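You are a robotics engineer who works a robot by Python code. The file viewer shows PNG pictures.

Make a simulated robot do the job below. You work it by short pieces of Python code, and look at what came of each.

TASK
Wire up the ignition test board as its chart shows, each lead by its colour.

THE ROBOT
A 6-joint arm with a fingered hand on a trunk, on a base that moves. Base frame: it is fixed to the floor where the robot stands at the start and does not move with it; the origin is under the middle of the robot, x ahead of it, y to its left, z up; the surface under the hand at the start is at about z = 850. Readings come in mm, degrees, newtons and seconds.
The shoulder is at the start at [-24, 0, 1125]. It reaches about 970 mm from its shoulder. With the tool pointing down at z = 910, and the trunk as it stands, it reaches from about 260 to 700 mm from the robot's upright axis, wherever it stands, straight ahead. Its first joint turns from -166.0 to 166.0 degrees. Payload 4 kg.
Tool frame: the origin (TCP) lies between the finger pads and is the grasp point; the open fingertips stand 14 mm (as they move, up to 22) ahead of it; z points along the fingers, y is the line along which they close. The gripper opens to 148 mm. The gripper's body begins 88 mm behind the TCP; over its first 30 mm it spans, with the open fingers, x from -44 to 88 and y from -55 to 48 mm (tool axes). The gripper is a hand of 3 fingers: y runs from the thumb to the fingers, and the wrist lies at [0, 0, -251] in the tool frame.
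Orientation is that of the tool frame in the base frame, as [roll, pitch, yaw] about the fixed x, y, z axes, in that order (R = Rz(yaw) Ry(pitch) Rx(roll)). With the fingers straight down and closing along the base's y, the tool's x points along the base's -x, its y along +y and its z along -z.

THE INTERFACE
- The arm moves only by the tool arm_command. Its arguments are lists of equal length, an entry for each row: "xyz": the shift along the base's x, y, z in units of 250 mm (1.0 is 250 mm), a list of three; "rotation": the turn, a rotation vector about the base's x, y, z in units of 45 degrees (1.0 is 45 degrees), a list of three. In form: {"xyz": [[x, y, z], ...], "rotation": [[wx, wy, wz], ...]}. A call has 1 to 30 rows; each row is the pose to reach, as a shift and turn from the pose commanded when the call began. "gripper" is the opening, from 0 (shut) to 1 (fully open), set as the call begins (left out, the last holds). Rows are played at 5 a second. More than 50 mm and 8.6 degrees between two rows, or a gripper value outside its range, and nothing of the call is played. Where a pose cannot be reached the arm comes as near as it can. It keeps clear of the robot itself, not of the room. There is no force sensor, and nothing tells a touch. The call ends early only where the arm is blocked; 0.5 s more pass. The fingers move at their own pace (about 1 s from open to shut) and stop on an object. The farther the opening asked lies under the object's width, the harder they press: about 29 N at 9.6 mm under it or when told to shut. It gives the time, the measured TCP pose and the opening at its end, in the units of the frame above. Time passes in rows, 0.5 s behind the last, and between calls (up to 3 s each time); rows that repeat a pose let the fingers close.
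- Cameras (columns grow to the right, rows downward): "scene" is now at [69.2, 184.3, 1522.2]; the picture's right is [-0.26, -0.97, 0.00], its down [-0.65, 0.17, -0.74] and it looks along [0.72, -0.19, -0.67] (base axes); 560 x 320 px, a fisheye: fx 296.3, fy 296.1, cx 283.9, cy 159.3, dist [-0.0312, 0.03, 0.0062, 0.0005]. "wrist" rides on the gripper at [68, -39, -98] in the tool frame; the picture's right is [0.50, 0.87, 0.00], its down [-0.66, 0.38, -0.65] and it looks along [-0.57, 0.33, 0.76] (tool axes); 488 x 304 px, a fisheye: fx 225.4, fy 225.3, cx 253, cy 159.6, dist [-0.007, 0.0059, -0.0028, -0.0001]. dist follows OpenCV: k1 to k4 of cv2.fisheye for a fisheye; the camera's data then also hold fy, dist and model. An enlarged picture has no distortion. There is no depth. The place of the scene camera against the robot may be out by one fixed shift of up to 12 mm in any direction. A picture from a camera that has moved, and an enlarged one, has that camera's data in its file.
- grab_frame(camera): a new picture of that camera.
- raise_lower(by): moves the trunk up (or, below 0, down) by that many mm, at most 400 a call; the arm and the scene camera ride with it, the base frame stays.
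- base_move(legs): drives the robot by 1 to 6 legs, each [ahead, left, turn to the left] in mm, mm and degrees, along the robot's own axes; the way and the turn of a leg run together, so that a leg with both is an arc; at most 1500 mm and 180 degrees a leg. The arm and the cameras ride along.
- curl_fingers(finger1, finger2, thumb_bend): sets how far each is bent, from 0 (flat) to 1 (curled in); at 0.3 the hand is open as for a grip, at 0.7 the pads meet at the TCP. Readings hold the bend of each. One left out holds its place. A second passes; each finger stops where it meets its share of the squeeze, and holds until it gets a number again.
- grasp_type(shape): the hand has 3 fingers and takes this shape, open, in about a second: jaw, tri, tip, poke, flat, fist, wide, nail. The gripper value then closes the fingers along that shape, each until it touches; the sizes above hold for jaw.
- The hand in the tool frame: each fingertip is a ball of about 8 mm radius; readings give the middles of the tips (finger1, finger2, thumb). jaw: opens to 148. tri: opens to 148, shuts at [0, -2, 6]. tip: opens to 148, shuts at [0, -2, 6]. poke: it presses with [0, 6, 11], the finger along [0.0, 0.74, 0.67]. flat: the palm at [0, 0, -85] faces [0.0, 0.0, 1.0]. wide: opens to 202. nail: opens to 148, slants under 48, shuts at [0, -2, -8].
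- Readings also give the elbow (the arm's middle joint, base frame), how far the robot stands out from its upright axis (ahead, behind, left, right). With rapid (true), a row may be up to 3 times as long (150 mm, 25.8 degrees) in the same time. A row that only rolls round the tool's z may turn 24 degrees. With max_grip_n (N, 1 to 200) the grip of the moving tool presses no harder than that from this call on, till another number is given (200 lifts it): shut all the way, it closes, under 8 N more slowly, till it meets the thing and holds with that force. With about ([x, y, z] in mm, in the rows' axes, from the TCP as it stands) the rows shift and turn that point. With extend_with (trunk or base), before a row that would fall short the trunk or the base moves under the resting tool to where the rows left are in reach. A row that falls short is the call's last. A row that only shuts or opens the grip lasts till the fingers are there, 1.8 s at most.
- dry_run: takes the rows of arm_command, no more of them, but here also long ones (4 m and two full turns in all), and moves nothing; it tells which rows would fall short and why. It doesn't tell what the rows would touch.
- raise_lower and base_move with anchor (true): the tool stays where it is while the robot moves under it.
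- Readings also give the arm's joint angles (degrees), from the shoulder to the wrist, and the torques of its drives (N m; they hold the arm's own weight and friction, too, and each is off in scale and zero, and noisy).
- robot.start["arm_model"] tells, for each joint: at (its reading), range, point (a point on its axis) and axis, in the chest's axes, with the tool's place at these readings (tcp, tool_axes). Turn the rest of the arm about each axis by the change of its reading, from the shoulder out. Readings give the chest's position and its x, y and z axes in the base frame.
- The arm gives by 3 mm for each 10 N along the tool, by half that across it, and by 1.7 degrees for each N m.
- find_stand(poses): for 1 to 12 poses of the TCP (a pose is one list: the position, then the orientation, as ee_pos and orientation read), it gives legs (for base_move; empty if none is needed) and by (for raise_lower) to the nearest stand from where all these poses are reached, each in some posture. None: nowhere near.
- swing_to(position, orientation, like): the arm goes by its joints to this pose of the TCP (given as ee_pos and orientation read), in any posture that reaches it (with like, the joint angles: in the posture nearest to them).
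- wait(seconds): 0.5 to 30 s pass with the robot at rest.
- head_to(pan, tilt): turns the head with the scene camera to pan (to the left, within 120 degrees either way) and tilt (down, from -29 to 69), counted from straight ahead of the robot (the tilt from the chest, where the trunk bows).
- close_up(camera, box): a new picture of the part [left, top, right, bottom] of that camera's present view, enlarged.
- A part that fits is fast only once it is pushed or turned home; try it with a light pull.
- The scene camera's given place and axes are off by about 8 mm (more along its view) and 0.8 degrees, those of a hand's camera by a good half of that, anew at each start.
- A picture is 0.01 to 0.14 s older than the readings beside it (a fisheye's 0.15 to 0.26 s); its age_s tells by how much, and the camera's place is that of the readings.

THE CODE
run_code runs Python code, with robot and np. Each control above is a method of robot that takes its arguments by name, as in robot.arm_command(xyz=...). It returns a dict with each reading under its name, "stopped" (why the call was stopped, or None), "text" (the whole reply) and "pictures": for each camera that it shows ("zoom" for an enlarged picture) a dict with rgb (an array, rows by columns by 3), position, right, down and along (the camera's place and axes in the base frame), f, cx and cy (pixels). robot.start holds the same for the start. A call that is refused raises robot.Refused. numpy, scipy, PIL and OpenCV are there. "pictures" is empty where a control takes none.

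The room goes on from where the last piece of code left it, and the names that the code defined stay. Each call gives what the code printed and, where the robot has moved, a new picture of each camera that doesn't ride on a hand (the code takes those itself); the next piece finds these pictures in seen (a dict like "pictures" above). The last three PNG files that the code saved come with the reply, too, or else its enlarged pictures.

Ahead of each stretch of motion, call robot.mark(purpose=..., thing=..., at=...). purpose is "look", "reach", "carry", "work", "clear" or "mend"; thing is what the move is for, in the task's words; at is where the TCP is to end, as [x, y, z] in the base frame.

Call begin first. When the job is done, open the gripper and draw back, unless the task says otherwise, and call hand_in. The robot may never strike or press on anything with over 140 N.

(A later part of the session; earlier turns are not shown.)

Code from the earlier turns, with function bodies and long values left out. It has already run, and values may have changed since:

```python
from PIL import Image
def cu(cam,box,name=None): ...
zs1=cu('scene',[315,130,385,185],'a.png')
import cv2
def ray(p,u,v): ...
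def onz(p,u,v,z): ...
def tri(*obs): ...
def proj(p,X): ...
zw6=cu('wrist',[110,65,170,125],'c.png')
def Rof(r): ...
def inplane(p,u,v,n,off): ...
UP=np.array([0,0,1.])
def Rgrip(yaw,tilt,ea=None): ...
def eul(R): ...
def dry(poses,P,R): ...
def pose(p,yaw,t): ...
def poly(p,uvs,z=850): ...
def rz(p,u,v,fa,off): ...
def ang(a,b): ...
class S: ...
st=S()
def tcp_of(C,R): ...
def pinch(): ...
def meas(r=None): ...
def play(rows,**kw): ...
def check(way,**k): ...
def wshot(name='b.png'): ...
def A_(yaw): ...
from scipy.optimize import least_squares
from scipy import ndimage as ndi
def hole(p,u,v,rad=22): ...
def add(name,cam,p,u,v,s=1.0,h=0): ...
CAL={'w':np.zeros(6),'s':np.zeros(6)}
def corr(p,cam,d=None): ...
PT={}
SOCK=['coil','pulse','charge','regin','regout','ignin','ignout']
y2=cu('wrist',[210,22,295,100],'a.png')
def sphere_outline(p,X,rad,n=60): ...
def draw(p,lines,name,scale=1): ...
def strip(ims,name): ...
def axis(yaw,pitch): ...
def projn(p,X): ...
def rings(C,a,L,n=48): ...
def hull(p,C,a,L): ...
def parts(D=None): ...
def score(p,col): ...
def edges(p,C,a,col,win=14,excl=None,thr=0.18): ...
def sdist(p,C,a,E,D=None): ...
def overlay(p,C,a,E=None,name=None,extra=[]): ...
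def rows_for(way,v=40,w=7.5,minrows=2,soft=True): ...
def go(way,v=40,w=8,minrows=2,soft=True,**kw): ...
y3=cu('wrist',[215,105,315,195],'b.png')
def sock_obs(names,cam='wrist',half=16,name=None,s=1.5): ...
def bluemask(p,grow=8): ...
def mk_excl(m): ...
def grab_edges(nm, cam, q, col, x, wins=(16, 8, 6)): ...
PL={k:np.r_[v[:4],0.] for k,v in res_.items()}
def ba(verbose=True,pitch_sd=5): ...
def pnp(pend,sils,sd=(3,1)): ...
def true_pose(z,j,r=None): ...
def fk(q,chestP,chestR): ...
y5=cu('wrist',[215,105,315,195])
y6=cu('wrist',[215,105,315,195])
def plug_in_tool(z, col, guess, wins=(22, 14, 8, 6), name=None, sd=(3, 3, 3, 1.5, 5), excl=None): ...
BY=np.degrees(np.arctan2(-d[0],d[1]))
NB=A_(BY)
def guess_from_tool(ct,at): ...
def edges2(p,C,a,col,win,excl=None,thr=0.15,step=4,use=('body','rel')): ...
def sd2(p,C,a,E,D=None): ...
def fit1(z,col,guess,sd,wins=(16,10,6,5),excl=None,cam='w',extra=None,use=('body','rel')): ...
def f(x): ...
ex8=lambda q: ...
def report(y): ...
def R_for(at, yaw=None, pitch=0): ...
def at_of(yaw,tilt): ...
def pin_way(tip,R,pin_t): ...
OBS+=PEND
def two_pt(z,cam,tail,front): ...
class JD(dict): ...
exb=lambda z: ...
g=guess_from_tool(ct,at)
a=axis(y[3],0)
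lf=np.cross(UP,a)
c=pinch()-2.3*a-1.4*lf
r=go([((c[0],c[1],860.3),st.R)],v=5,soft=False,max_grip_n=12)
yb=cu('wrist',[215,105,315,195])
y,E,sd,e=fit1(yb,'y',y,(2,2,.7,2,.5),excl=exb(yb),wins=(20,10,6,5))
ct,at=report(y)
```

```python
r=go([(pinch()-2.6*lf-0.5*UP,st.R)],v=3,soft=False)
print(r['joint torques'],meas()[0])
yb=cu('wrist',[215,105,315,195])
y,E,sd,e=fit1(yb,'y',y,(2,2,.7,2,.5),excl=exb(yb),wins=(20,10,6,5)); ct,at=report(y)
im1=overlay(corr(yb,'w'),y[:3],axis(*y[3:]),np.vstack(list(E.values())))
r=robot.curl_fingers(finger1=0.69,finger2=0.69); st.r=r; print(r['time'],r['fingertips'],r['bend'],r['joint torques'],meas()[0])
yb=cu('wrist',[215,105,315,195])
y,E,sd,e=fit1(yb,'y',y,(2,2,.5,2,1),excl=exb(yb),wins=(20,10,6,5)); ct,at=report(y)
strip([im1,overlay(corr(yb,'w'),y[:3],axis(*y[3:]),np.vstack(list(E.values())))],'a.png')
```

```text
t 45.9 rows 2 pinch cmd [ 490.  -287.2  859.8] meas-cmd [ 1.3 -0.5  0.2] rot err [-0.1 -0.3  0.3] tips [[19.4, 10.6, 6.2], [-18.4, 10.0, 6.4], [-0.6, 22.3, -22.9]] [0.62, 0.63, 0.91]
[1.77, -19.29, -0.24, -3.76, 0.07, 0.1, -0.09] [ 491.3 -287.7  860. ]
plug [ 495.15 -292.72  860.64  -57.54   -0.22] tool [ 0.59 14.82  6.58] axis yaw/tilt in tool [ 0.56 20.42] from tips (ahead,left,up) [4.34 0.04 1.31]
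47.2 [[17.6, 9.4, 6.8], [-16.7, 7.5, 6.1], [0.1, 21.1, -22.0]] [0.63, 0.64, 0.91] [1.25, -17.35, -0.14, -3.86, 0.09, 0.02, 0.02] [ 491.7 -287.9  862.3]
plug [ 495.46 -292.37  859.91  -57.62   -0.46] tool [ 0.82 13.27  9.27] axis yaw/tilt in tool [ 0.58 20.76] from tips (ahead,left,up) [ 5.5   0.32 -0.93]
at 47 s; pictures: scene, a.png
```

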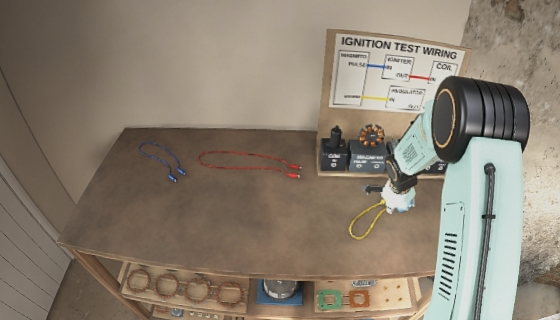

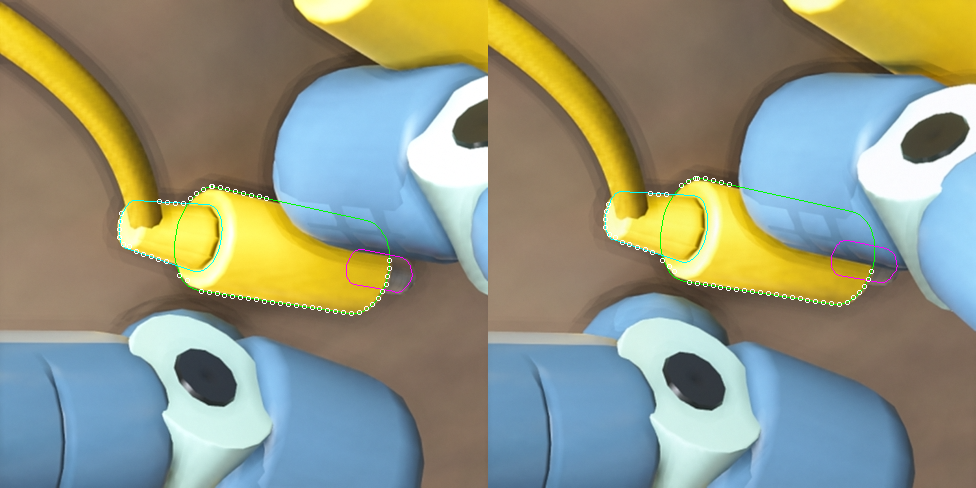

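```python
r=go([(pinch()+2.4*UP,st.R)],v=3,soft=False)
print(r['joint torques'],meas()[0])
r=robot.curl_fingers(finger1=0.69,finger2=0.69); st.r=r; print(r['time'],r['fingertips'],r['bend'],r['joint torques'],meas()[0])
yb=cu('wrist',[215,105,315,195])
y,E,sd,e=fit1(yb,'y',y,(2,2,.5,2,1),excl=exb(yb),wins=(20,10,6,5)); ct,at=report(y)
strip([Image.fromarray(yb['rgb']),overlay(corr(yb,'w'),y[:3],axis(*y[3:]),np.vstack(list(E.values())))],'a.png')
```

```text
t 48.0 rows 2 pinch cmd [ 490.  -287.2  862.2] meas-cmd [ 1.3 -0.4 -0.5] rot err [-0.  -0.1  0.1] tips [[17.3, 10.2, 8.5], [-17.8, 8.2, 7.0], [-0.1, 21.7, -22.6]] [0.63, 0.63, 0.91]
[1.29, -19.33, -0.23, -5.13, 0.11, -0.05, -0.09] [ 491.3 -287.6  861.7]
49.3 [[10.5, 4.0, 5.1], [-11.9, 8.2, 8.0], [-0.3, 21.0, -21.5]] [0.68, 0.66, 0.92] [1.63, -18.37, -0.09, -3.6, 0.04, 0.38, 0.01] [ 491.6 -287.9  862.8]
plug [ 495.38 -285.25  866.    -46.47   -0.45] tool [4.59 9.55 1.94] axis yaw/tilt in tool [11.63 20.78] from tips (ahead,left,up) [2.62 4.84 5.55]
at 49 s; pictures: scene, a.png
```

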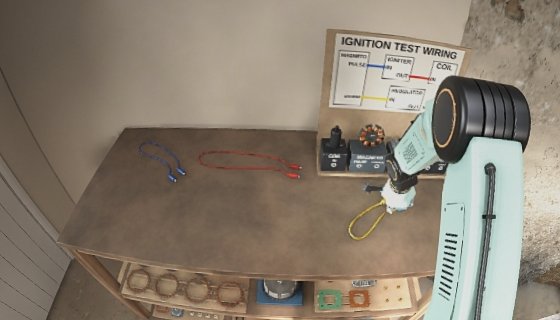

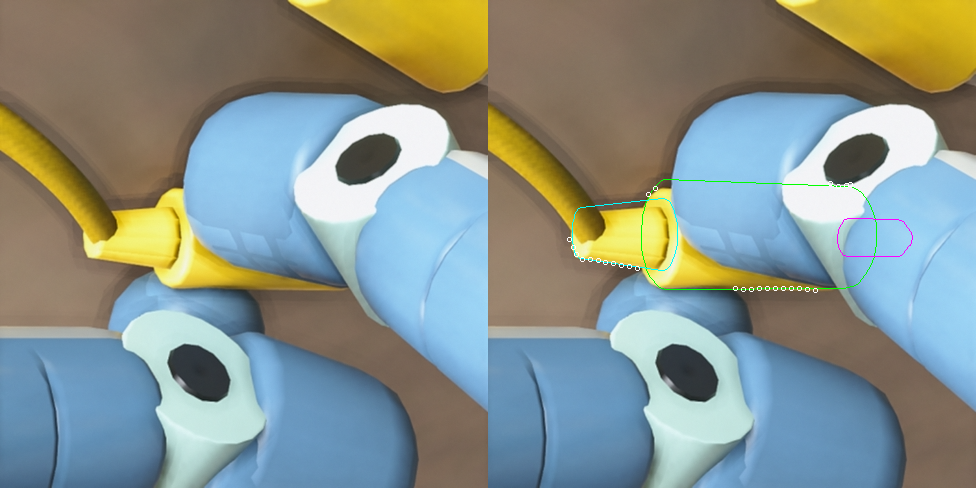

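```python
robot.mark(purpose='carry',thing='yellow lead plug to regulator IN',at=list(map(float,PT['regin']-25*NB)))
yb0=yb
r=go([(pinch()+14*UP,st.R)],v=6,soft=False)
print(r['joint torques'],meas()[0])
yb=cu('wrist',[215,105,315,195])
strip([Image.fromarray(yb0['rgb']),Image.fromarray(yb['rgb'])],'a.png')
```

```text
t 50.8 rows 6 pinch cmd [ 490.  -287.2  876.2] meas-cmd [ 1.  -1.2  0.1] rot err [-0.2 -0.2  0.3] tips [[8.0, 5.6, 5.8], [-13.8, 8.3, 9.7], [-0.8, 22.3, -22.9]] [0.69, 0.64, 0.91]
[1.89, -20.36, -0.24, -5.05, 0.03, -0.12, -0.07] [ 491.  -288.4  876.3]
at 51 s; pictures: scene, a.png
```

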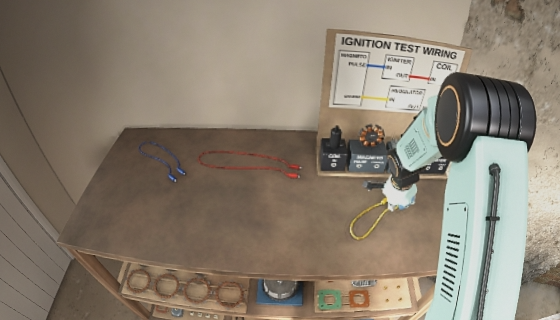

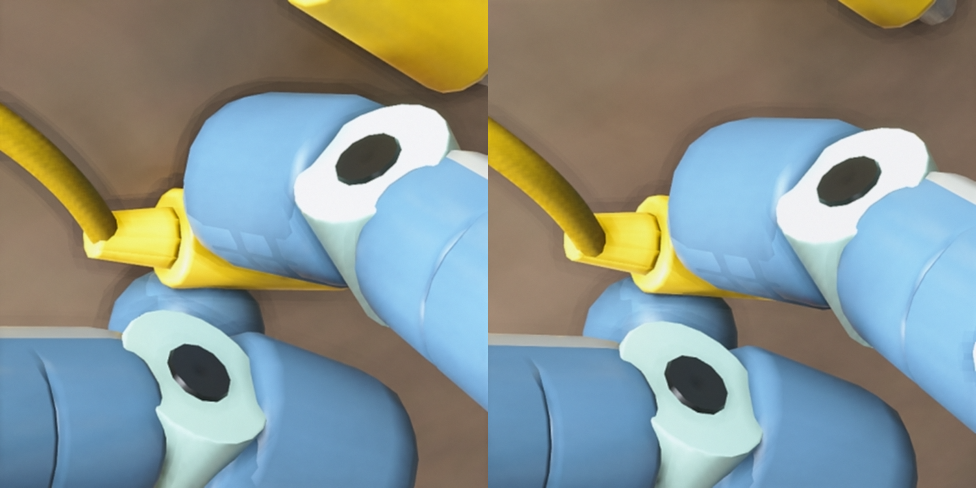

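```python
def seam_pts(p,C,a,win=8,rr=None,ss=None,excl=None):
    rr=SEAM[0] if rr is None else rr; ss=SEAM[1] if ss is None else ss
    X=rings(C,a,[(ss,rr)],72); ctr=C+a*ss; v=p['position']-ctr; v=v-a*(v@a); v/=np.linalg.norm(v)
    keep=((X-ctr)@v)/rr>0.25; q=projn(p,X); c2=projn(p,[ctr,ctr+a]); n=(c2[1]-c2[0]); n/=np.linalg.norm(n)
    g=cv2.GaussianBlur(p['rgb'].astype(np.float32).sum(2),(0,0),0.8); t=np.arange(-win,win+.01,.25); o=[]
    for qq in q[keep]:
        if excl is not None and excl(qq): continue
        vv=ndi.map_coordinates(g,[qq[1]+t*n[1],qq[0]+t*n[0]],order=1); d=vv[24:]-vv[12:-12]; d=np.minimum(vv[24:]-vv[12:-12],(vv[:-24]-vv[12:-12])+15); j=np.argmax(d)
        if d[j]>12: o.append(qq+n*t[j+12])
    return np.array(o).reshape(-1,2)
def seam_res(p,C,a,E,S=None):
    S=SEAM if S is None else S
    if not len(E): return np.zeros(0)
    eq=hull(p,C,a,[(S[1],S[0]),(S[1]-6,S[0])])[1]; return (E@eq[:,:2].T+eq[:,2]).max(1)
SEAM=[4.1,-13.2]
ims=[];cal=[]
for z,ex in ((y3,lambda q:q[0]>285),(y5,None),(y6,lambda q:q[0]>325 and q[1]<260),(y2,None)):
    yy,E,sd,e=fit1(z,'y',PL['yelB'],(1.5,1.5,1.5,.3,.3),wins=(18,10,6,5),excl=ex); p=corr(z,'w')
    Es=seam_pts(p,yy[:3],axis(*yy[3:]),10); cal.append((p,yy,Es)); ims.append(overlay(p,yy[:3],axis(*yy[3:]),Es))
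s=least_squares(lambda S:np.concatenate([seam_res(p,yy[:3],axis(*yy[3:]),Es,S) for p,yy,Es in cal]),SEAM,loss='soft_l1',f_scale=.5); SEAM=list(s.x); print(SEAM,np.median(np.abs(s.fun)))
strip(ims[:3],'a.png')
yh=cu('wrist',[222,130,292,180],'b.png')
zs=cu('scene',[385,185,410,210],'c.png')
```

```text
[np.float64(3.8711154521429196), np.float64(-13.527670098752894)] 0.3968157760364761
at 51 s; pictures: a.png, b.png, c.png
```

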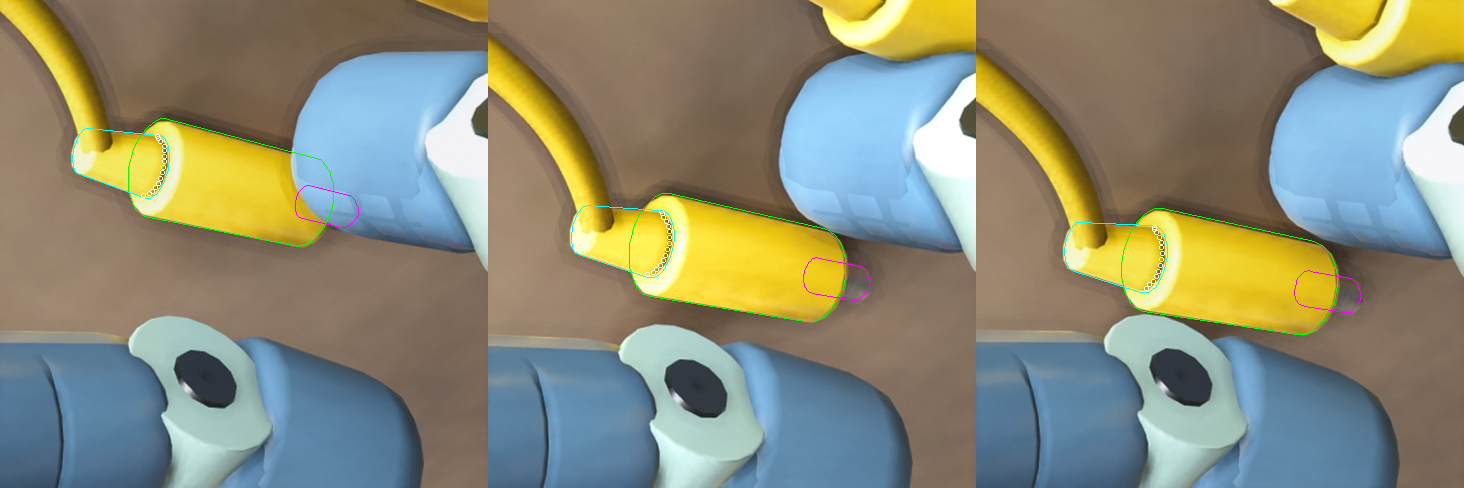

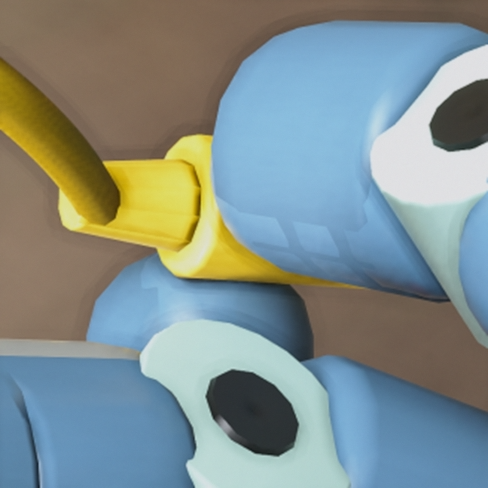

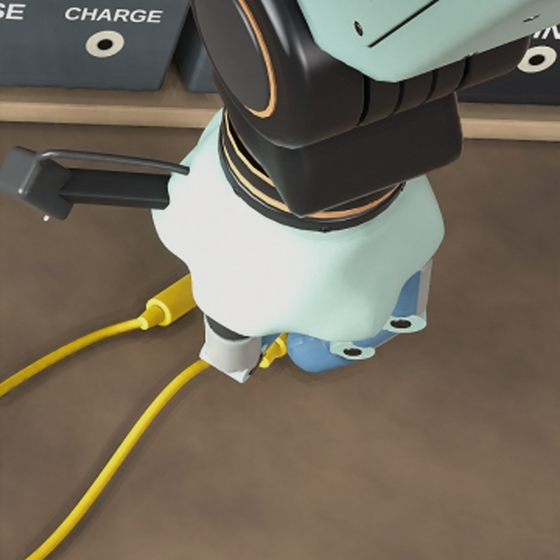

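```python
def fit_hand(z,col,guess,sd=(3,3,3,6,6),excl=None,wins=(20,12,8,5,5),extra=None,seam=True):
    p=corr(z,'w'); y=np.array(guess,float); x0=y.copy()
    for win in wins:
        E=edges2(p,y[:3],axis(*y[3:]),col,win,excl); Es=seam_pts(p,y[:3],axis(*y[3:]),win+3) if seam else np.zeros((0,2))
        s=least_squares(lambda y:np.r_[sd2(p,y[:3],axis(*y[3:]),E)*.5,seam_res(p,y[:3],axis(*y[3:]),Es)*.5,(y-x0)/sd,extra(y) if extra else []],y,loss='soft_l1',f_scale=.5); y=s.x
    al=np.vstack(list(E.values())+[Es])
    return y,al,np.sqrt(np.diag(np.linalg.inv(s.jac.T@s.jac))),np.median(np.abs(s.fun[:len(al)]))*2
def lateral_prior(s=0.6,off=0.0):
    R=Rof(st.r);P=np.array(st.r['ee_pos']); t=np.array(st.r['fingertips'])[:2]; m=P+R@t.mean(0); e=R@(t[0]-t[1]); e/=np.linalg.norm(e)
    def f(y):
        a=axis(*y[3:]); d=y[:3]-m; d=d-a*(d@a); return [(d@e-off)/s]
    return f
def poly_excl(*polys):
    from matplotlib.path import Path
    ps=[Path(np.array(p,float)) for p in polys]
    return lambda q: any(p.contains_point(q) for p in ps)
try: exh=poly_excl([(205,0),(205,215),(225,245),(300,273),(350,278),(360,300),(488,300),(488,0)],[(60,100),(125,100),(125,175),(60,195)])
except Exception as ex_:
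    print(ex_)
    def poly_excl(*polys):
        ps=[np.array(p,np.float32) for p in polys]
        return lambda q: any(cv2.pointPolygonTest(p,(float(q[0]),float(q[1])),False)>0 for p in ps)
    exh=poly_excl([(205,0),(205,215),(225,245),(300,273),(350,278),(360,300),(488,300),(488,0)],[(60,100),(125,100),(125,175),(60,195)])
g0=guess_from_tool(np.array([-2,12,11.5]),at_of(8,22))
for ex_name,extra in (('free',None),('centred',lateral_prior())):
    y,al,sd,e=fit_hand(yh,'y',g0,excl=exh,wins=(30,20,12,8,6,6),extra=extra); print(ex_name,sd,e); ct,at=report(y)
strip([overlay(corr(yh,'w'),y[:3],axis(*y[3:]),al),overlay(corr(zs,'s'),y[:3],axis(*y[3:])).crop((200,280,340,420)).resize((488,488),Image.LANCZOS)],'a.png')
```

```text
No module named 'matplotlib'
free [0.2 0.6 0.5 0.6 0.6] 0.48952962368413466
plug [ 490.59 -294.78  871.15  -52.32   -1.37] tool [-3.75 11.77 11.65] axis yaw/tilt in tool [ 5.78 21.69] from tips (ahead,left,up) [ 5.8  -1.44 -1.85]
centred [0.2 0.6 0.5 0.6 0.6] 0.453474614755919
plug [ 490.73 -294.42  871.45  -52.08   -1.25] tool [-3.45 11.65 11.29] axis yaw/tilt in tool [ 6.02 21.57] from tips (ahead,left,up) [ 5.58 -1.13 -1.56]
at 51 s; pictures: a.png
```

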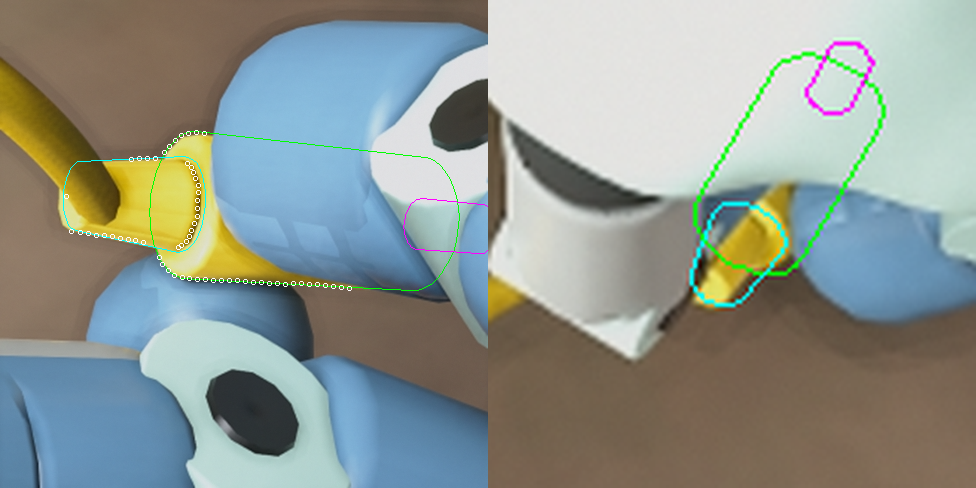

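```python
pin_t=ct+22*at; Rt=R_for(at); print(pin_t,eul(Rt))
way=[pin_way(PT['regin']-45*NB+[0,0,0],R_for(at,BY-4),pin_t),pin_way(PT['regin']-14*NB,Rt,pin_t)]; check(way)
r=go(way,v=22,w=7)
print(r['joint torques'])
yh=cu('wrist',[222,130,292,180],'b.png'); w=wshot('a.png')
```

```text
[-1.1 32.  19.3] [158.4   0.   66.7]
every row is in reach
t 52.9 rows 9 pinch cmd [ 578.4 -337.3  901.7] meas-cmd [0.5 0.1 0.6] rot err [ 0.3 -0.1 -0.3] tips [[8.8, 6.0, 6.8], [-14.2, 7.4, 8.7], [-0.8, 22.3, -22.9]] [0.69, 0.64, 0.91]
[1.94, -23.35, -0.68, -6.12, 0.1, -0.44, -0.02]
at 53 s; pictures: scene, b.png, a.png
```

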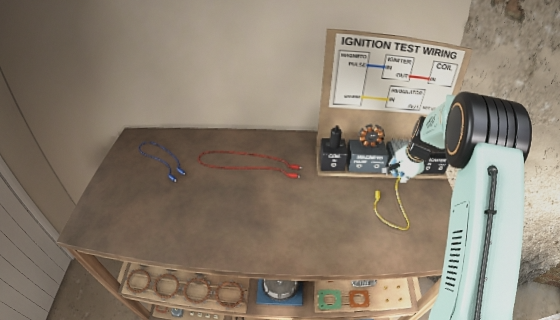

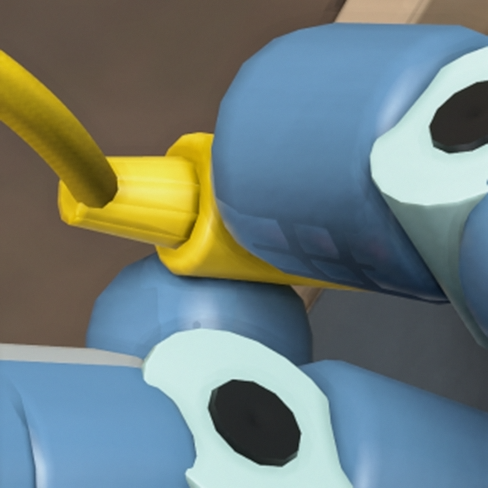

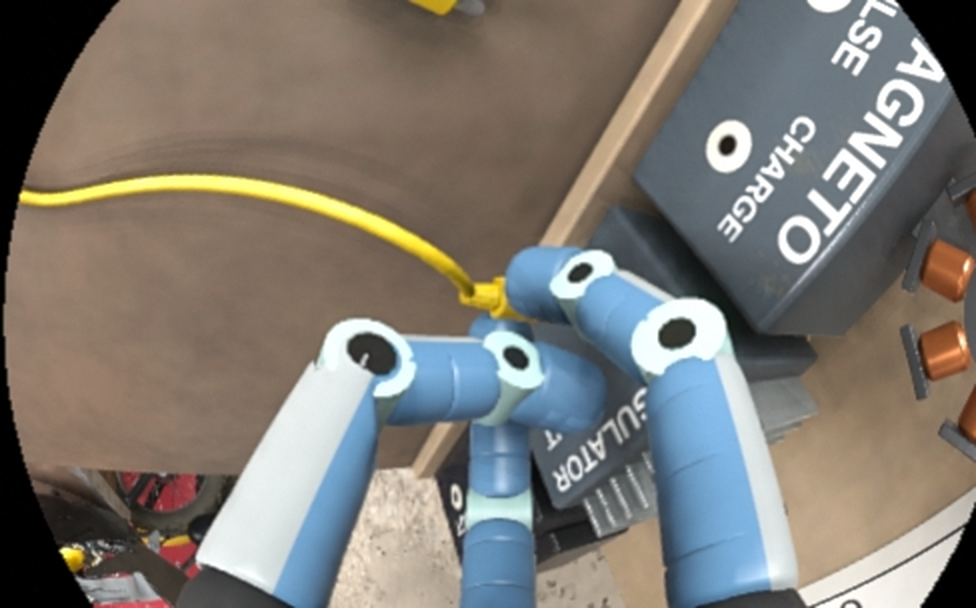

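```python
so=np.array([PT[n] for n in SOCK]); d=so[0]-so[-1]; BY=np.degrees(np.arctan2(-d[0],d[1])); NB=A_(BY); LB=np.cross(UP,NB); print(BY,[(n,round((PT[n]-PT['coil'])@LB,2),round((PT[n]-PT['coil'])@NB,2)) for n in SOCK])
def onface(p,E,X):
    D=np.outer((E[:,0]-p['cx'])/p['f'],p['right'])+np.outer((E[:,1]-p['cy'])/p['f'],p['down'])+p['along']
    t=((X-p['position'])@NB)/(D@NB); Q=p['position']+D*t[:,None]-X
    return np.c_[Q@LB,Q[:,2]]
def ring_edges(z,cam,n,uv):
    p=corr(z,cam); X=PT[n]; o=onface(p,np.array([uv]),X)[0]; X=X+o[0]*LB+o[1]*UP
    g=cv2.GaussianBlur(z['rgb'].astype(np.float32).mean(2),(0,0),1.0); rr=np.arange(6,12,.04); out=[]
    for an in np.linspace(0,2*np.pi,36,endpoint=False):
        q=projn(p,X+np.outer(rr,np.cos(an)*LB+np.sin(an)*UP))
        if q.min()<2 or q.max()>g.shape[0]-3: continue
        v=ndi.map_coordinates(g,[q[:,1],q[:,0]],order=1); dd=v[:-14]-v[14:]; j=np.argmax(dd)
        if dd[j]>35: out.append(q[j+7])
    E=np.array(out); r_=np.linalg.norm(onface(p,E,X),axis=1); return E[np.abs(r_-np.median(r_))<.45]
RR={}
for o in OBS:
    if o[0] in SOCK and o[1]=='w' and o[2]['f']>800 and o[2]['position'][2]<1100:
        try:
            E=ring_edges(o[2],'w',o[0],o[3:5]); Q=onface(corr(o[2],'w'),E,PT[o[0]]); c=least_squares(lambda c:np.linalg.norm(Q-c[:2],axis=1)-c[2],[0,0,9]); h=onface(corr(o[2],'w'),np.array([o[3:5]]),PT[o[0]])[0]
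            with np.printoptions(precision=2): print(o[0],o[2]['position'],len(E),c.x,'hole-ring',h-c.x[:2],round(np.abs(c.fun).max(),2))
        except Exception as e: print(o[0],e)
PEND=[]
sock_obs(['charge','ignout'],name='a.png',half=22)
```

```text
-17.074128360321538 [('coil', np.float64(0.0), np.float64(0.0)), ('pulse', np.float64(-83.88), np.float64(-0.03)), ('charge', np.float64(-143.88), np.float64(0.08)), ('regin', np.float64(-214.88), np.float64(0.08)), ('regout', np.float64(-264.89), np.float64(0.14)), ('ignin', np.float64(-334.03), np.float64(0.05)), ('ignout', np.float64(-385.89), np.float64(-0.0))]
regout [ 383.1 -258.7 1097.5] 36 [-2.01  0.33  8.08] hole-ring [-0.02 -0.3 ] 0.09
regin [ 383.1 -258.7 1097.5] 33 [-1.99  0.34  8.15] hole-ring [-0.06 -0.36] 0.11
regin [ 513.3 -170.7 1031. ] 26 [-1.19 -0.14  8.16] hole-ring [-0.31 -0.39] 0.1
regout [ 513.3 -170.7 1031. ] 34 [-1.46 -0.11  8.12] hole-ring [-0.26 -0.33] 0.1
charge [ 513.3 -170.7 1031. ] 31 [-0.97 -0.19  8.16] hole-ring [-0.12 -0.37] 0.07
regin [ 516.4 -176.9  954.7] 36 [-0.05  0.74  8.11] hole-ring [-0.31 -0.19] 0.11
regout [ 516.4 -176.9  954.7] 36 [-0.16  0.7   8.08] hole-ring [-0.25 -0.17] 0.06
ignin [ 516.4 -176.9  954.7] 16 [0.04 0.78 8.11] hole-ring [-0.6  -0.23] 0.07
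ignout [ 516.4 -176.9  954.7] 12 [-0.04  0.79  8.09] hole-ring [-0.79 -0.24] 0.07
pulse [ 515.7 -248.5  984. ] 20 [0.33 0.3  8.09] hole-ring [ 0.34 -0.31] 0.06
charge [ 515.7 -248.5  984. ] 35 [0.51 0.33 8.09] hole-ring [ 0.05 -0.31] 0.09
regin [ 515.7 -248.5  984. ] 18 [0.91 0.44 8.  ] hole-ring [-0.31 -0.3 ] 0.06
hole moved 221 269 197.566982129355 266.54999770323496
charge [220.7 268.7] [197.6 266.5]
no hole at 255 234
no hole at 255 234
ignout [255.1 234.2] [255 234]
at 53 s; pictures: a.png
```

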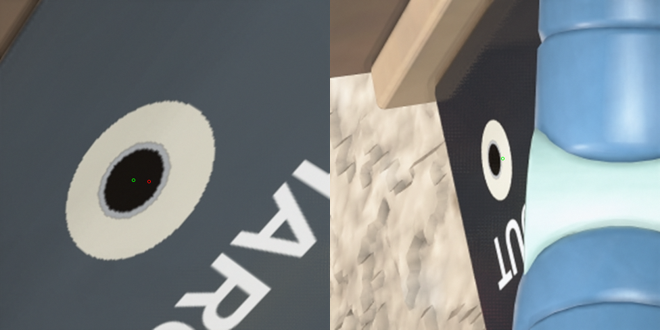

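```python
SP=dict(coil=0,pulse=84,charge=144,regin=215,regout=265,ignin=334,ignout=386)
O_=np.mean([PT[n]+SP[n]*LB for n in SOCK],0)
for n in SOCK: PT[n]=O_-SP[n]*LB
def find_hole(z,q,rad):
    # the dark spot ringed by white nearest to q
    g=cv2.GaussianBlur(z['rgb'].astype(np.float32).mean(2),(0,0),1.0); best=None
    for thr in (150,120,90,70,55):
        m=g>thr; f=ndi.binary_fill_holes(m)&~m; lab,n=ndi.label(f)
        for i in range(1,n+1):
            s=(lab==i); A=s.sum()
            if A<40 or g[s].min()>45: continue
            cy,cx=ndi.center_of_mass(s); dd=np.hypot(cx-q[0],cy-q[1])
            if dd<rad and (best is None or dd<best[0]): best=(dd,cx,cy,A)
        if best: break
    if best is None: return None
    return hole(z,best[1],best[2],int(np.sqrt(best[3])*1.1)+6)
def see_socks(names,half=22,name=None):
    full=robot.grab_frame(camera='wrist')['pictures']['wrist']; out=[]; ims=[]
    for n in names:
        u,v=proj(corr(full,'w'),PT[n])
        if not(3<u<485 and 3<v<301): continue
        z=cu('wrist',[max(0,int(u-half)),max(0,int(v-half)),min(488,int(u+half)),min(304,int(v+half))]); q=proj(corr(z,'w'),PT[n])
        h=find_hole(z,q,75)
        if h is None: continue
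        try: E=ring_edges(z,'w',n,h)
        except Exception: E=np.zeros((0,2))
        out.append((n,z,h,E)); ims.append(draw(z,[(q,'red'),(np.array(h),'lime')]+[(e,'cyan') for e in E],None).resize((300,300)))
    print('seen',[(o[0],len(o[3])) for o in out])
    return out,ims
def pnp2(obs,sd=(.7,.15)):
    def f(j):
        o=[]
        for n,z,h,E in obs:
            p=corr(z,'w',CAL['w']+j); o+=list((proj(p,PT[n])-h)/1.5)
            if len(E)>12:
                X=PT[n]+0.38*NB; Q=onface(p,E,X); sc=np.linalg.norm(E-E.mean(0),axis=1).mean()/8.1
                o+=list((np.linalg.norm(Q,axis=1)-8.09)*sc/1.0*np.sqrt(10/len(E)))
        return np.r_[o,j/np.repeat(sd,3)]
    s=least_squares(f,np.zeros(6),loss='soft_l1',f_scale=2)
    with np.printoptions(precision=2): print('pose error',s.x,'rms',np.sqrt((s.fun[:-6]**2).mean()).round(2))
    return s.x
def pin_offset(z,j,ct,at,target):
    Pt,Rt_=true_pose(z,j); a=Rt_@at; tip=Pt+Rt_@ct+22*a; d=tip-PT[target]
    ang=np.degrees([np.arcsin(a@LB),np.arcsin(a[2])]); o=np.array([d@NB,d@LB,d[2]])
    with np.printoptions(precision=2): print('pin tip from socket (in,left,up)',o,'axis (left,up) deg',ang)
    return o,ang
obs,ims=see_socks(['pulse','charge','ignout']); j=pnp2(obs)
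y,al,sd,e=fit_hand(yh,'y',guess_from_tool(ct,at),excl=exh,wins=(10,8,6,6),extra=lateral_prior(1.0)); print(sd,e); ct2,at2=report(y)
pin_offset(yh,j,ct,at,'regin'); pin_offset(yh,j,ct2,at2,'regin')
strip(ims+[overlay(corr(yh,'w'),y[:3],axis(*y[3:]),al)],'a.png')
```

```text
seen [('charge', 33), ('ignout', 12)]
pose error [ 1.65 -0.01  0.3   0.01  0.05  0.04] rms 0.37
[0.2 0.8 0.6 0.7 0.6] 0.42298067103499193
plug [ 582.72 -342.17  896.53  -18.39    1.39] tool [-3.08 11.69 12.41] axis yaw/tilt in tool [ 5.21 20.13] from tips (ahead,left,up) [ 6.23 -0.94 -2.66]
pin tip from socket (in,left,up) [-11.87   0.79   0.94] axis (left,up) deg [-0.49  0.02]
pin tip from socket (in,left,up) [-11.39   0.8    0.46] axis (left,up) deg [-1.3   1.45]
at 53 s; pictures: a.png
```

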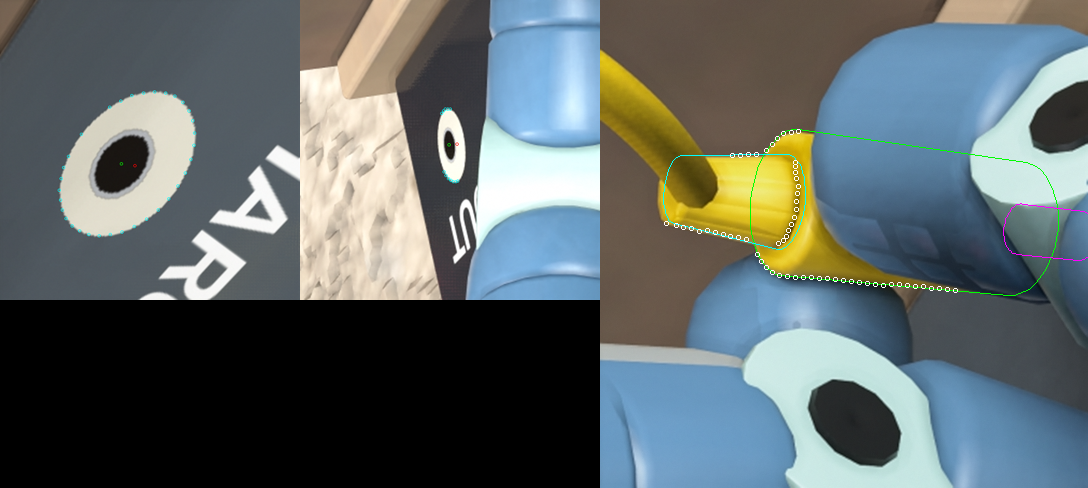

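```python
ct=(ct+ct2)/2; at=(at+at2)/np.linalg.norm(at+at2)
r=go([(pinch()+9.6*NB-0.8*LB-0.7*UP,st.R)],v=4)
print(r['joint torques'])
yh=cu('wrist',[222,130,292,180])
obs,ims=see_socks(['pulse','charge','regout','ignin','ignout']); j=pnp2(obs)
o,ang=pin_offset(yh,j,ct,at,'regin')
g=guess_from_tool(ct,at)
strip(ims+[overlay(corr(yh,'w'),g[:3],axis(*g[3:]))],'a.png')
```

```text
t 54.8 rows 6 pinch cmd [ 587.3 -340.9  901. ] meas-cmd [-0.1 -0.3 -0. ] rot err [ 0.3 -0.1 -0.3] tips [[8.8, 6.0, 6.8], [-14.2, 7.4, 8.7], [-0.8, 22.3, -22.9]] [0.69, 0.64, 0.92]
[1.67, -23.6, 0.05, -6.62, 0.1, -0.46, -0.01]
seen [('charge', 33), ('ignin', 7), ('ignout', 12)]
pose error [ 2.05 -0.29 -0.26 -0.08  0.08 -0.03] rms 1.15
pin tip from socket (in,left,up) [-2.42 -0.   -0.18] axis (left,up) deg [-0.86  0.74]
at 55 s; pictures: scene, a.png
```

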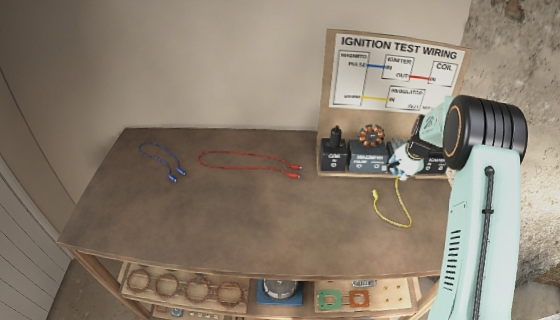

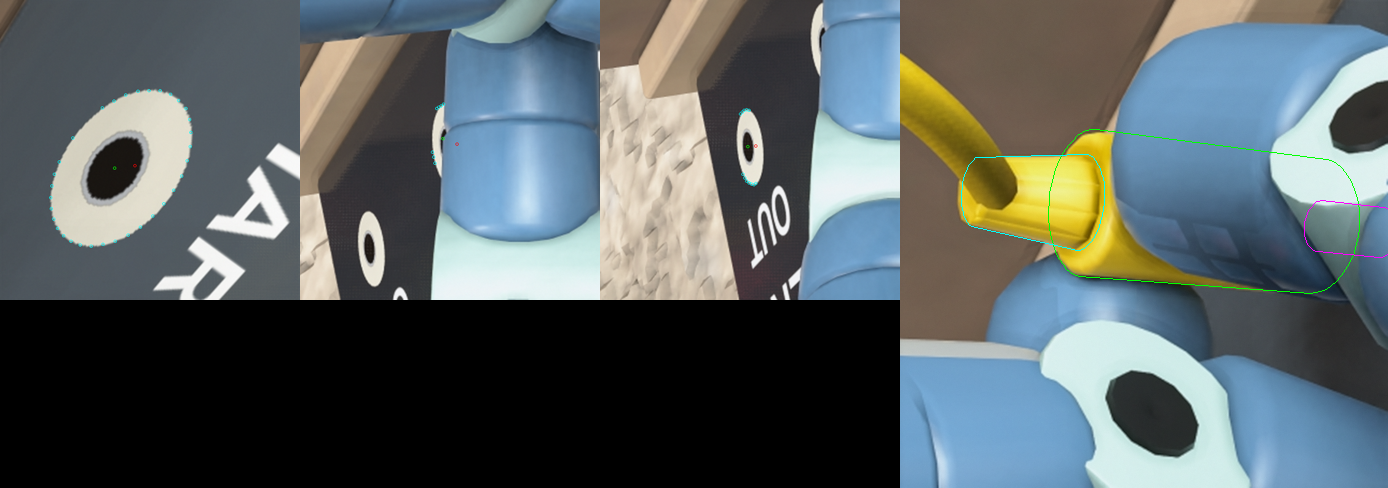

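```python
def force(r,r0):
    P_,ax,T=fk(r['joint angles'],np.array(r['chest position']),np.array(r['chest axes']).T); X=P_[-1]
    J=np.array([np.cross(ax[i],X-P_[i])/1000 for i in (0,1,3,4,5)]); dt=(np.array(r['joint torques'])-np.array(r0['joint torques']))[[0,1,3,4,5]]
    W=np.array([1,1,1,2,2.]); F=np.linalg.lstsq(J*W[:,None],dt*W,rcond=None)[0]   # force the hand exerts
    return np.array([F@NB,F@LB,F[2]])
def state(col,target,names,excl,name='a.png',wins=(24,14,8,6,6),box=[222,130,292,180]):
    z=cu('wrist',box); obs,ims=see_socks(names); j=pnp2(obs)
    y,al,sd,e=fit_hand(z,col,guess_from_tool(ct,at),excl=excl,wins=wins,sd=(3,3,3,3,3),extra=lateral_prior(.6,-.8)); c2,a2=report(y)
    print('if unmoved:',end=' '); pin_offset(z,j,ct,at,target); print('as fitted:',end=' '); o,ang=pin_offset(z,j,c2,a2,target)
    strip([Image.fromarray(z['rgb']),overlay(corr(z,'w'),y[:3],axis(*y[3:]),al)]+ims[:2],name)
    return o,ang,c2,a2
robot.mark(purpose='work',thing='yellow lead plug into regulator IN',at=list(map(float,st.P+12*NB)))
r0=st.r
r=go([(pinch()+7*NB,st.R)],v=2.5,soft=False)
print('force',force(r,r0))
_=state('y','regin',['charge','ignout'],exh)
```

```text
t 56.5 rows 6 pinch cmd [ 594.  -342.9  901. ] meas-cmd [-0.8 -1.4 -0.6] rot err [ 0.3 -0.1 -0.3] tips [[8.8, 5.4, 5.8], [-6.5, 5.8, 5.6], [-0.1, 22.3, -22.4]] [0.69, 0.69, 0.94]
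force [-1.2 -0.6  0.4]
seen [('charge', 31), ('ignout', 10)]
pose error [ 2.56 -0.27 -0.34 -0.02  0.    0.07] rms 0.4
plug [ 593.8  -344.46  899.94  -25.14    7.36] tool [0.15 9.07 5.67] axis yaw/tilt in tool [-1.49 14.13] from tips (ahead,left,up) [ 3.38 -0.92  0.86]
if unmoved: pin tip from socket (in,left,up) [ 4.5  -1.09 -0.7 ] axis (left,up) deg [-0.96  0.73]
as fitted: pin tip from socket (in,left,up) [-0.17  0.11  6.66] axis (left,up) deg [-8.04  7.42]
at 57 s; pictures: scene, a.png
```

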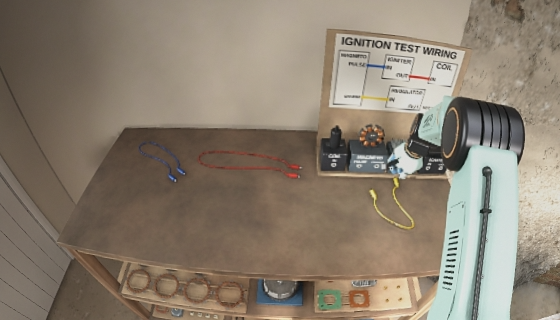

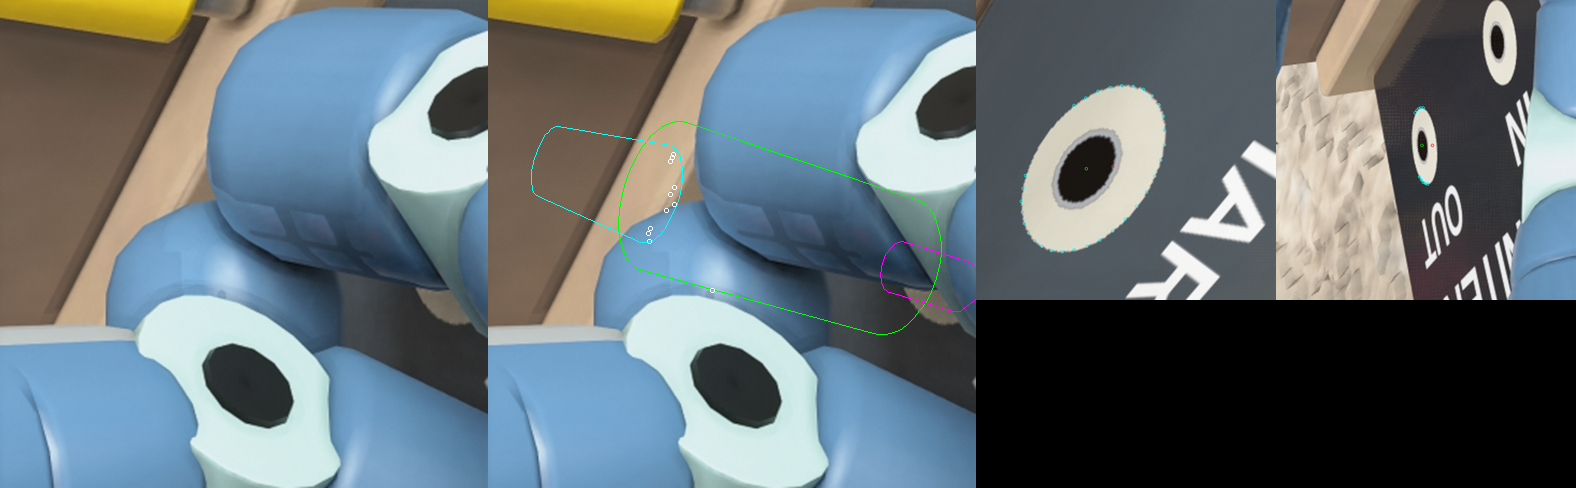

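```python
w=wshot('a.png')
zs=cu('scene',[360,170,425,235],'b.png')
zq=cu('wrist',[170,85,290,165],'c.png')
print(st.r['text'])
```

```text
time: 56.5
ee_pos: [584.1, -340.4, 901.9]
orientation: [158.5, -0.3, 66.4]
finger_gap: 19.7
shape: fingers
bend: [0.69, 0.69, 0.94]
fingertips: [[8.8, 5.4, 5.8], [-6.5, 5.8, 5.6], [-0.1, 22.3, -22.4]]
joint angles: [30.3, 45.1, 0.0, 78.2, 12.7, 29.3, -15.7]
joint torques: [2.34, -23.7, 0.07, -6.08, 0.16, -0.37, -0.04]
elbow: [259.8, -148.7, 1329.0]
joints allow a turn about the tool's z of: [190.0, -150.0]
trunk travel left (down, up): [-275.0, 42.0]
robot x, y, heading: [-1.8, -1.2, -0.1]
stands out: [621.0, 278.0, 353.0, 386.0]
chest position: [-55.0, -0.6, 1130.4]
chest axes: [[0.9912, 0.0, -0.1322], [0.0, 1.0, 0.0], [0.1322, 0.0, 0.9912]]
head pan, tilt: [-14.8, 42.1]
at 57 s; pictures: a.png, b.png, c.png
```

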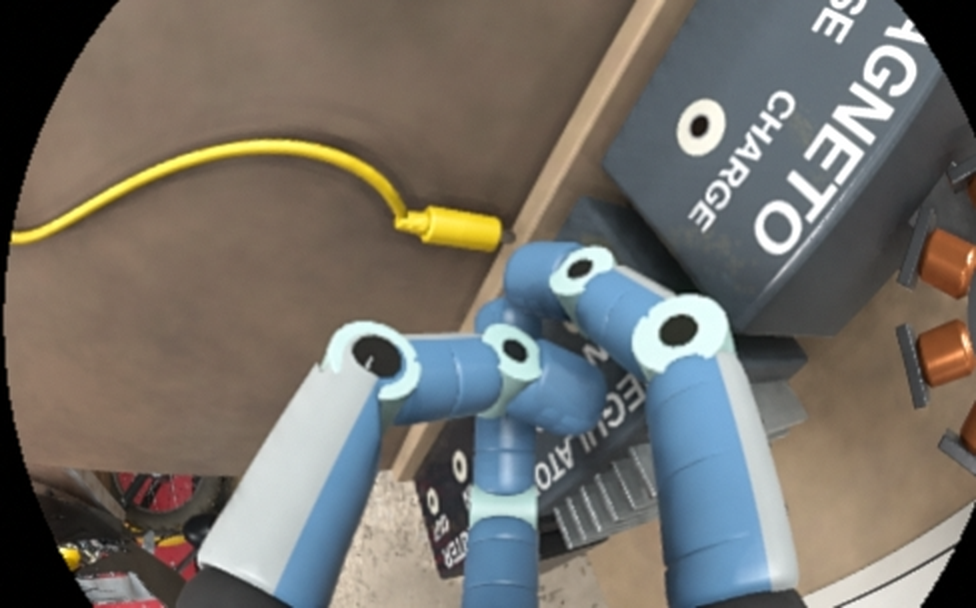

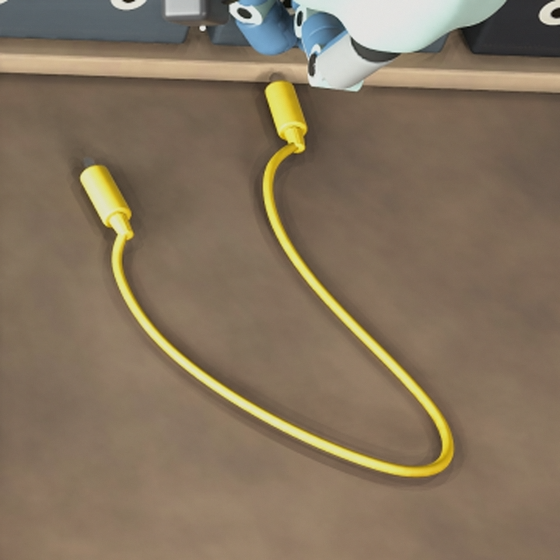

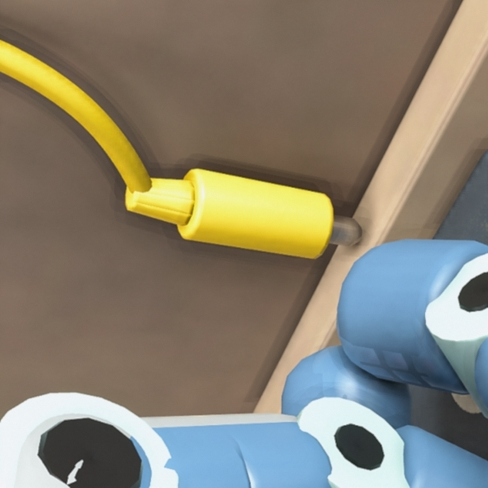

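```python
obs,ims=see_socks(['pulse','charge','ignin','ignout']); j=pnp2(obs)
ZP=860.0
gB=two_pt(zq,'w',(130,200),(325,228)); y,E,sd,e=fit1(zq,'y',gB,(3,3,.7,3,1),excl=exb(zq),wins=(20,10,6,5)); print(y,e); yB=y
gs=two_pt(zs,'s',(298,147),(278,88)); ys,E2,sd,e=fit1(zs,'y',gs,(3,3,.5,3,1),wins=(10,6,5),cam='s'); print(ys,e)
gs=two_pt(zs,'s',(128,234),(92,172)); yA,E3,sd,e=fit1(zs,'y',gs,(3,3,.5,3,1),wins=(10,6,5),cam='s'); print(yA,e)
strip([overlay(corr(zq,'w'),y[:3],axis(*y[3:]),np.vstack(list(E.values()))),overlay(corr(zs,'s'),yA[:3],axis(*yA[3:]))],'a.png')
# how far things stand out on top of the boxes
for nm,a_,b_ in [('coil top',(zs1,180,60),(zw6,0,0))]: pass
```

```text
seen [('charge', 31), ('ignin', 13), ('ignout', 10)]
pose error [ 2.61 -0.25 -0.35 -0.01 -0.02  0.07] rms 0.37
[ 582.6 -343.8  861.5  -17.3    0.7] 0.2654883250571487
[ 586.6 -344.9  860.   -16.     1.3] 0.7869266515556319
[ 560.3 -241.7  860.    -2.4    0.2] 0.49391382082980595
at 57 s; pictures: a.png
```

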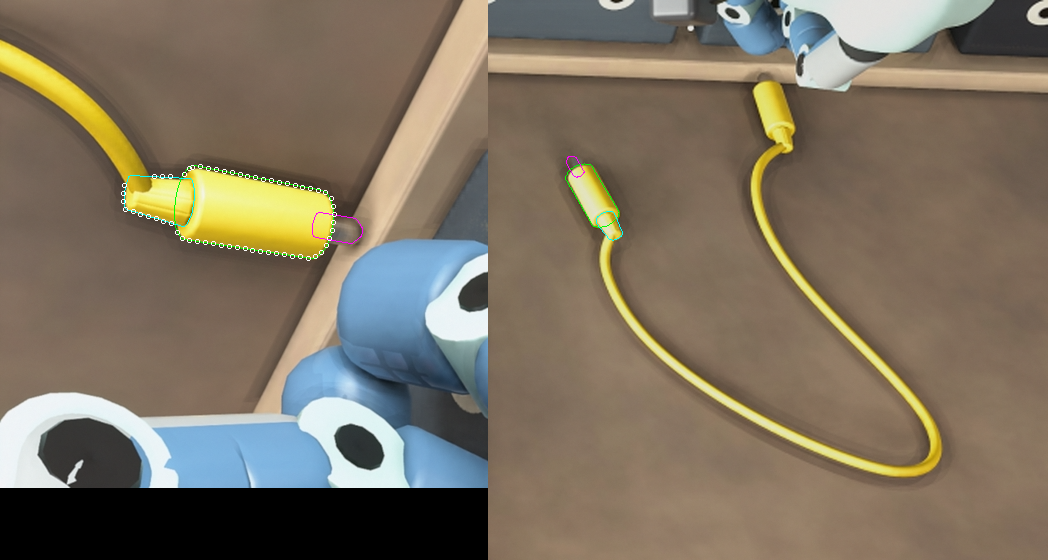

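```python
TILT=24; PB=19
a=axis(yB[3],0); lf=np.cross(UP,a); G=yB[:3]-(PB-13)*a
robot.mark(purpose='mend',thing='dropped yellow lead plug',at=list(map(float,G)))
r=robot.curl_fingers(finger1=0.62,finger2=0.62); st.r=r; print(r['fingertips'],r['bend'])
Rg=Rgrip(yB[3],TILT)
r=go([((G[0]+1,G[1],889),Rgrip(yB[3]-1,TILT)),((G[0],G[1],868),Rg)],v=12,max_grip_n=200)
print(r['joint torques'])
def look(col,guess,sd=(2,2,1,2,.7),name='a.png',excl=None,box=[215,105,315,195],wins=(22,12,6,5)):
    z=cu('wrist',box); ex=excl or (exb(z) if col!='b' else None)
    y,E,s_,e=fit1(z,col,guess,sd,excl=ex,wins=wins); c,a=report(y); print('fit err',round(e,2),sum(len(v) for v in E.values()))
    strip([Image.fromarray(z['rgb']),overlay(corr(z,'w'),y[:3],axis(*y[3:]),np.vstack(list(E.values())))],name)
    return y,c,a
y,ct,at=look('y',yB)
```

```text
[[20.3, 11.4, 5.8], [-19.9, 10.4, 6.1], [0.5, 20.8, -21.7]] [0.62, 0.62, 0.91]
t 59.6 rows 7 pinch cmd [ 576.9 -342.   868. ] meas-cmd [ 0.7  0.5 -0.2] rot err [-0.1  0.1 -0.3] tips [[19.3, 12.8, 6.3], [-19.5, 11.0, 5.7], [-0.2, 22.6, -20.4]] [0.62, 0.62, 0.91]
[2.1, -22.98, -0.23, -5.86, 0.09, -0.39, 0.06]
plug [ 584.63 -344.98  859.14  -17.34    0.71] tool [-1.17 12.25 16.1 ] axis yaw/tilt in tool [ 0.26 23.19] from tips (ahead,left,up) [ 4.29 -1.1  -9.14]
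fit err 0.27 116
at 60 s; pictures: scene, a.png
```

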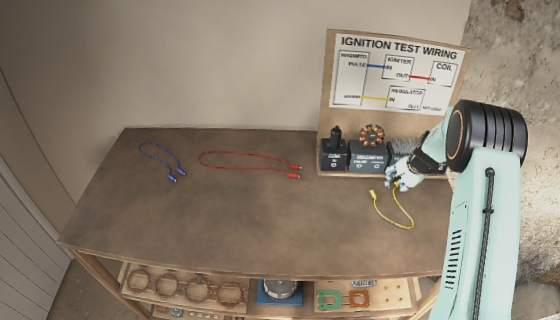

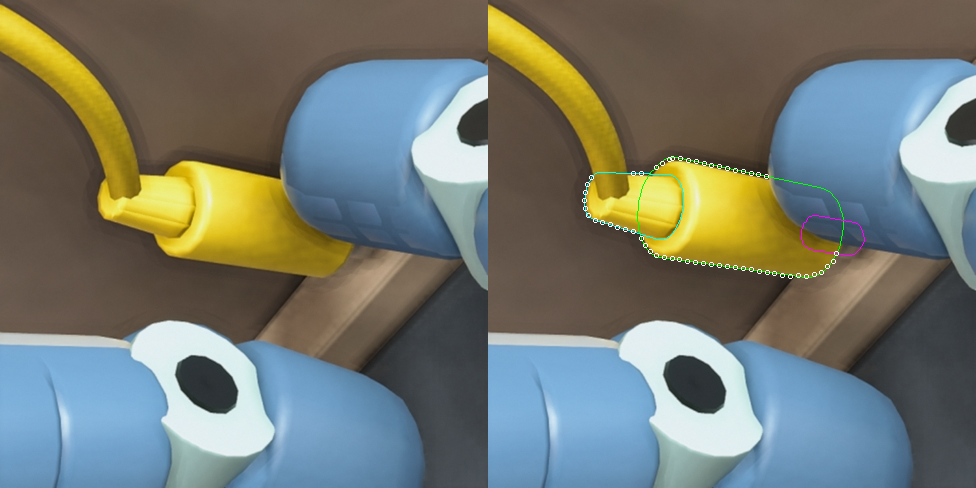

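```python
r0=st.r
r=go([(pinch()+1.7*a-1.0*lf-7.8*UP,st.R)],v=4,soft=False)
print(force(r,r0),meas()[0])
y,ct,at=look('y',y,name='a.png')
r=robot.curl_fingers(finger1=0.70,finger2=0.70); st.r=r; print(r['time'],r['fingertips'],r['bend'],force(r,r0),meas()[0])
yh=cu('wrist',[215,105,315,195],'b.png')
```

```text
t 61.0 rows 6 pinch cmd [ 578.2 -343.5  860.2] meas-cmd [ 1.1 -0.   0.4] rot err [-0.1  0.1 -0.3] tips [[19.3, 12.8, 6.3], [-19.5, 11.0, 5.7], [-0.2, 22.6, -20.4]] [0.62, 0.62, 0.91]
[ 1.6 -0.3 -1.7] [ 579.3 -343.5  860.6]
plug [ 582.99 -344.47  859.84  -17.41    0.75] tool [ 0.21 11.84  7.28] axis yaw/tilt in tool [ 0.18 23.15] from tips (ahead,left,up) [ 0.45  0.31 -1.2 ]
fit err 0.48 130
62.3 [[6.9, 1.8, 6.8], [-13.5, 7.2, 11.7], [-0.2, 22.6, -20.4]] [0.7, 0.64, 0.91] [-1.  -0.  -9.2] [ 579.9 -343.7  865.9]
at 62 s; pictures: scene, a.png, b.png
```

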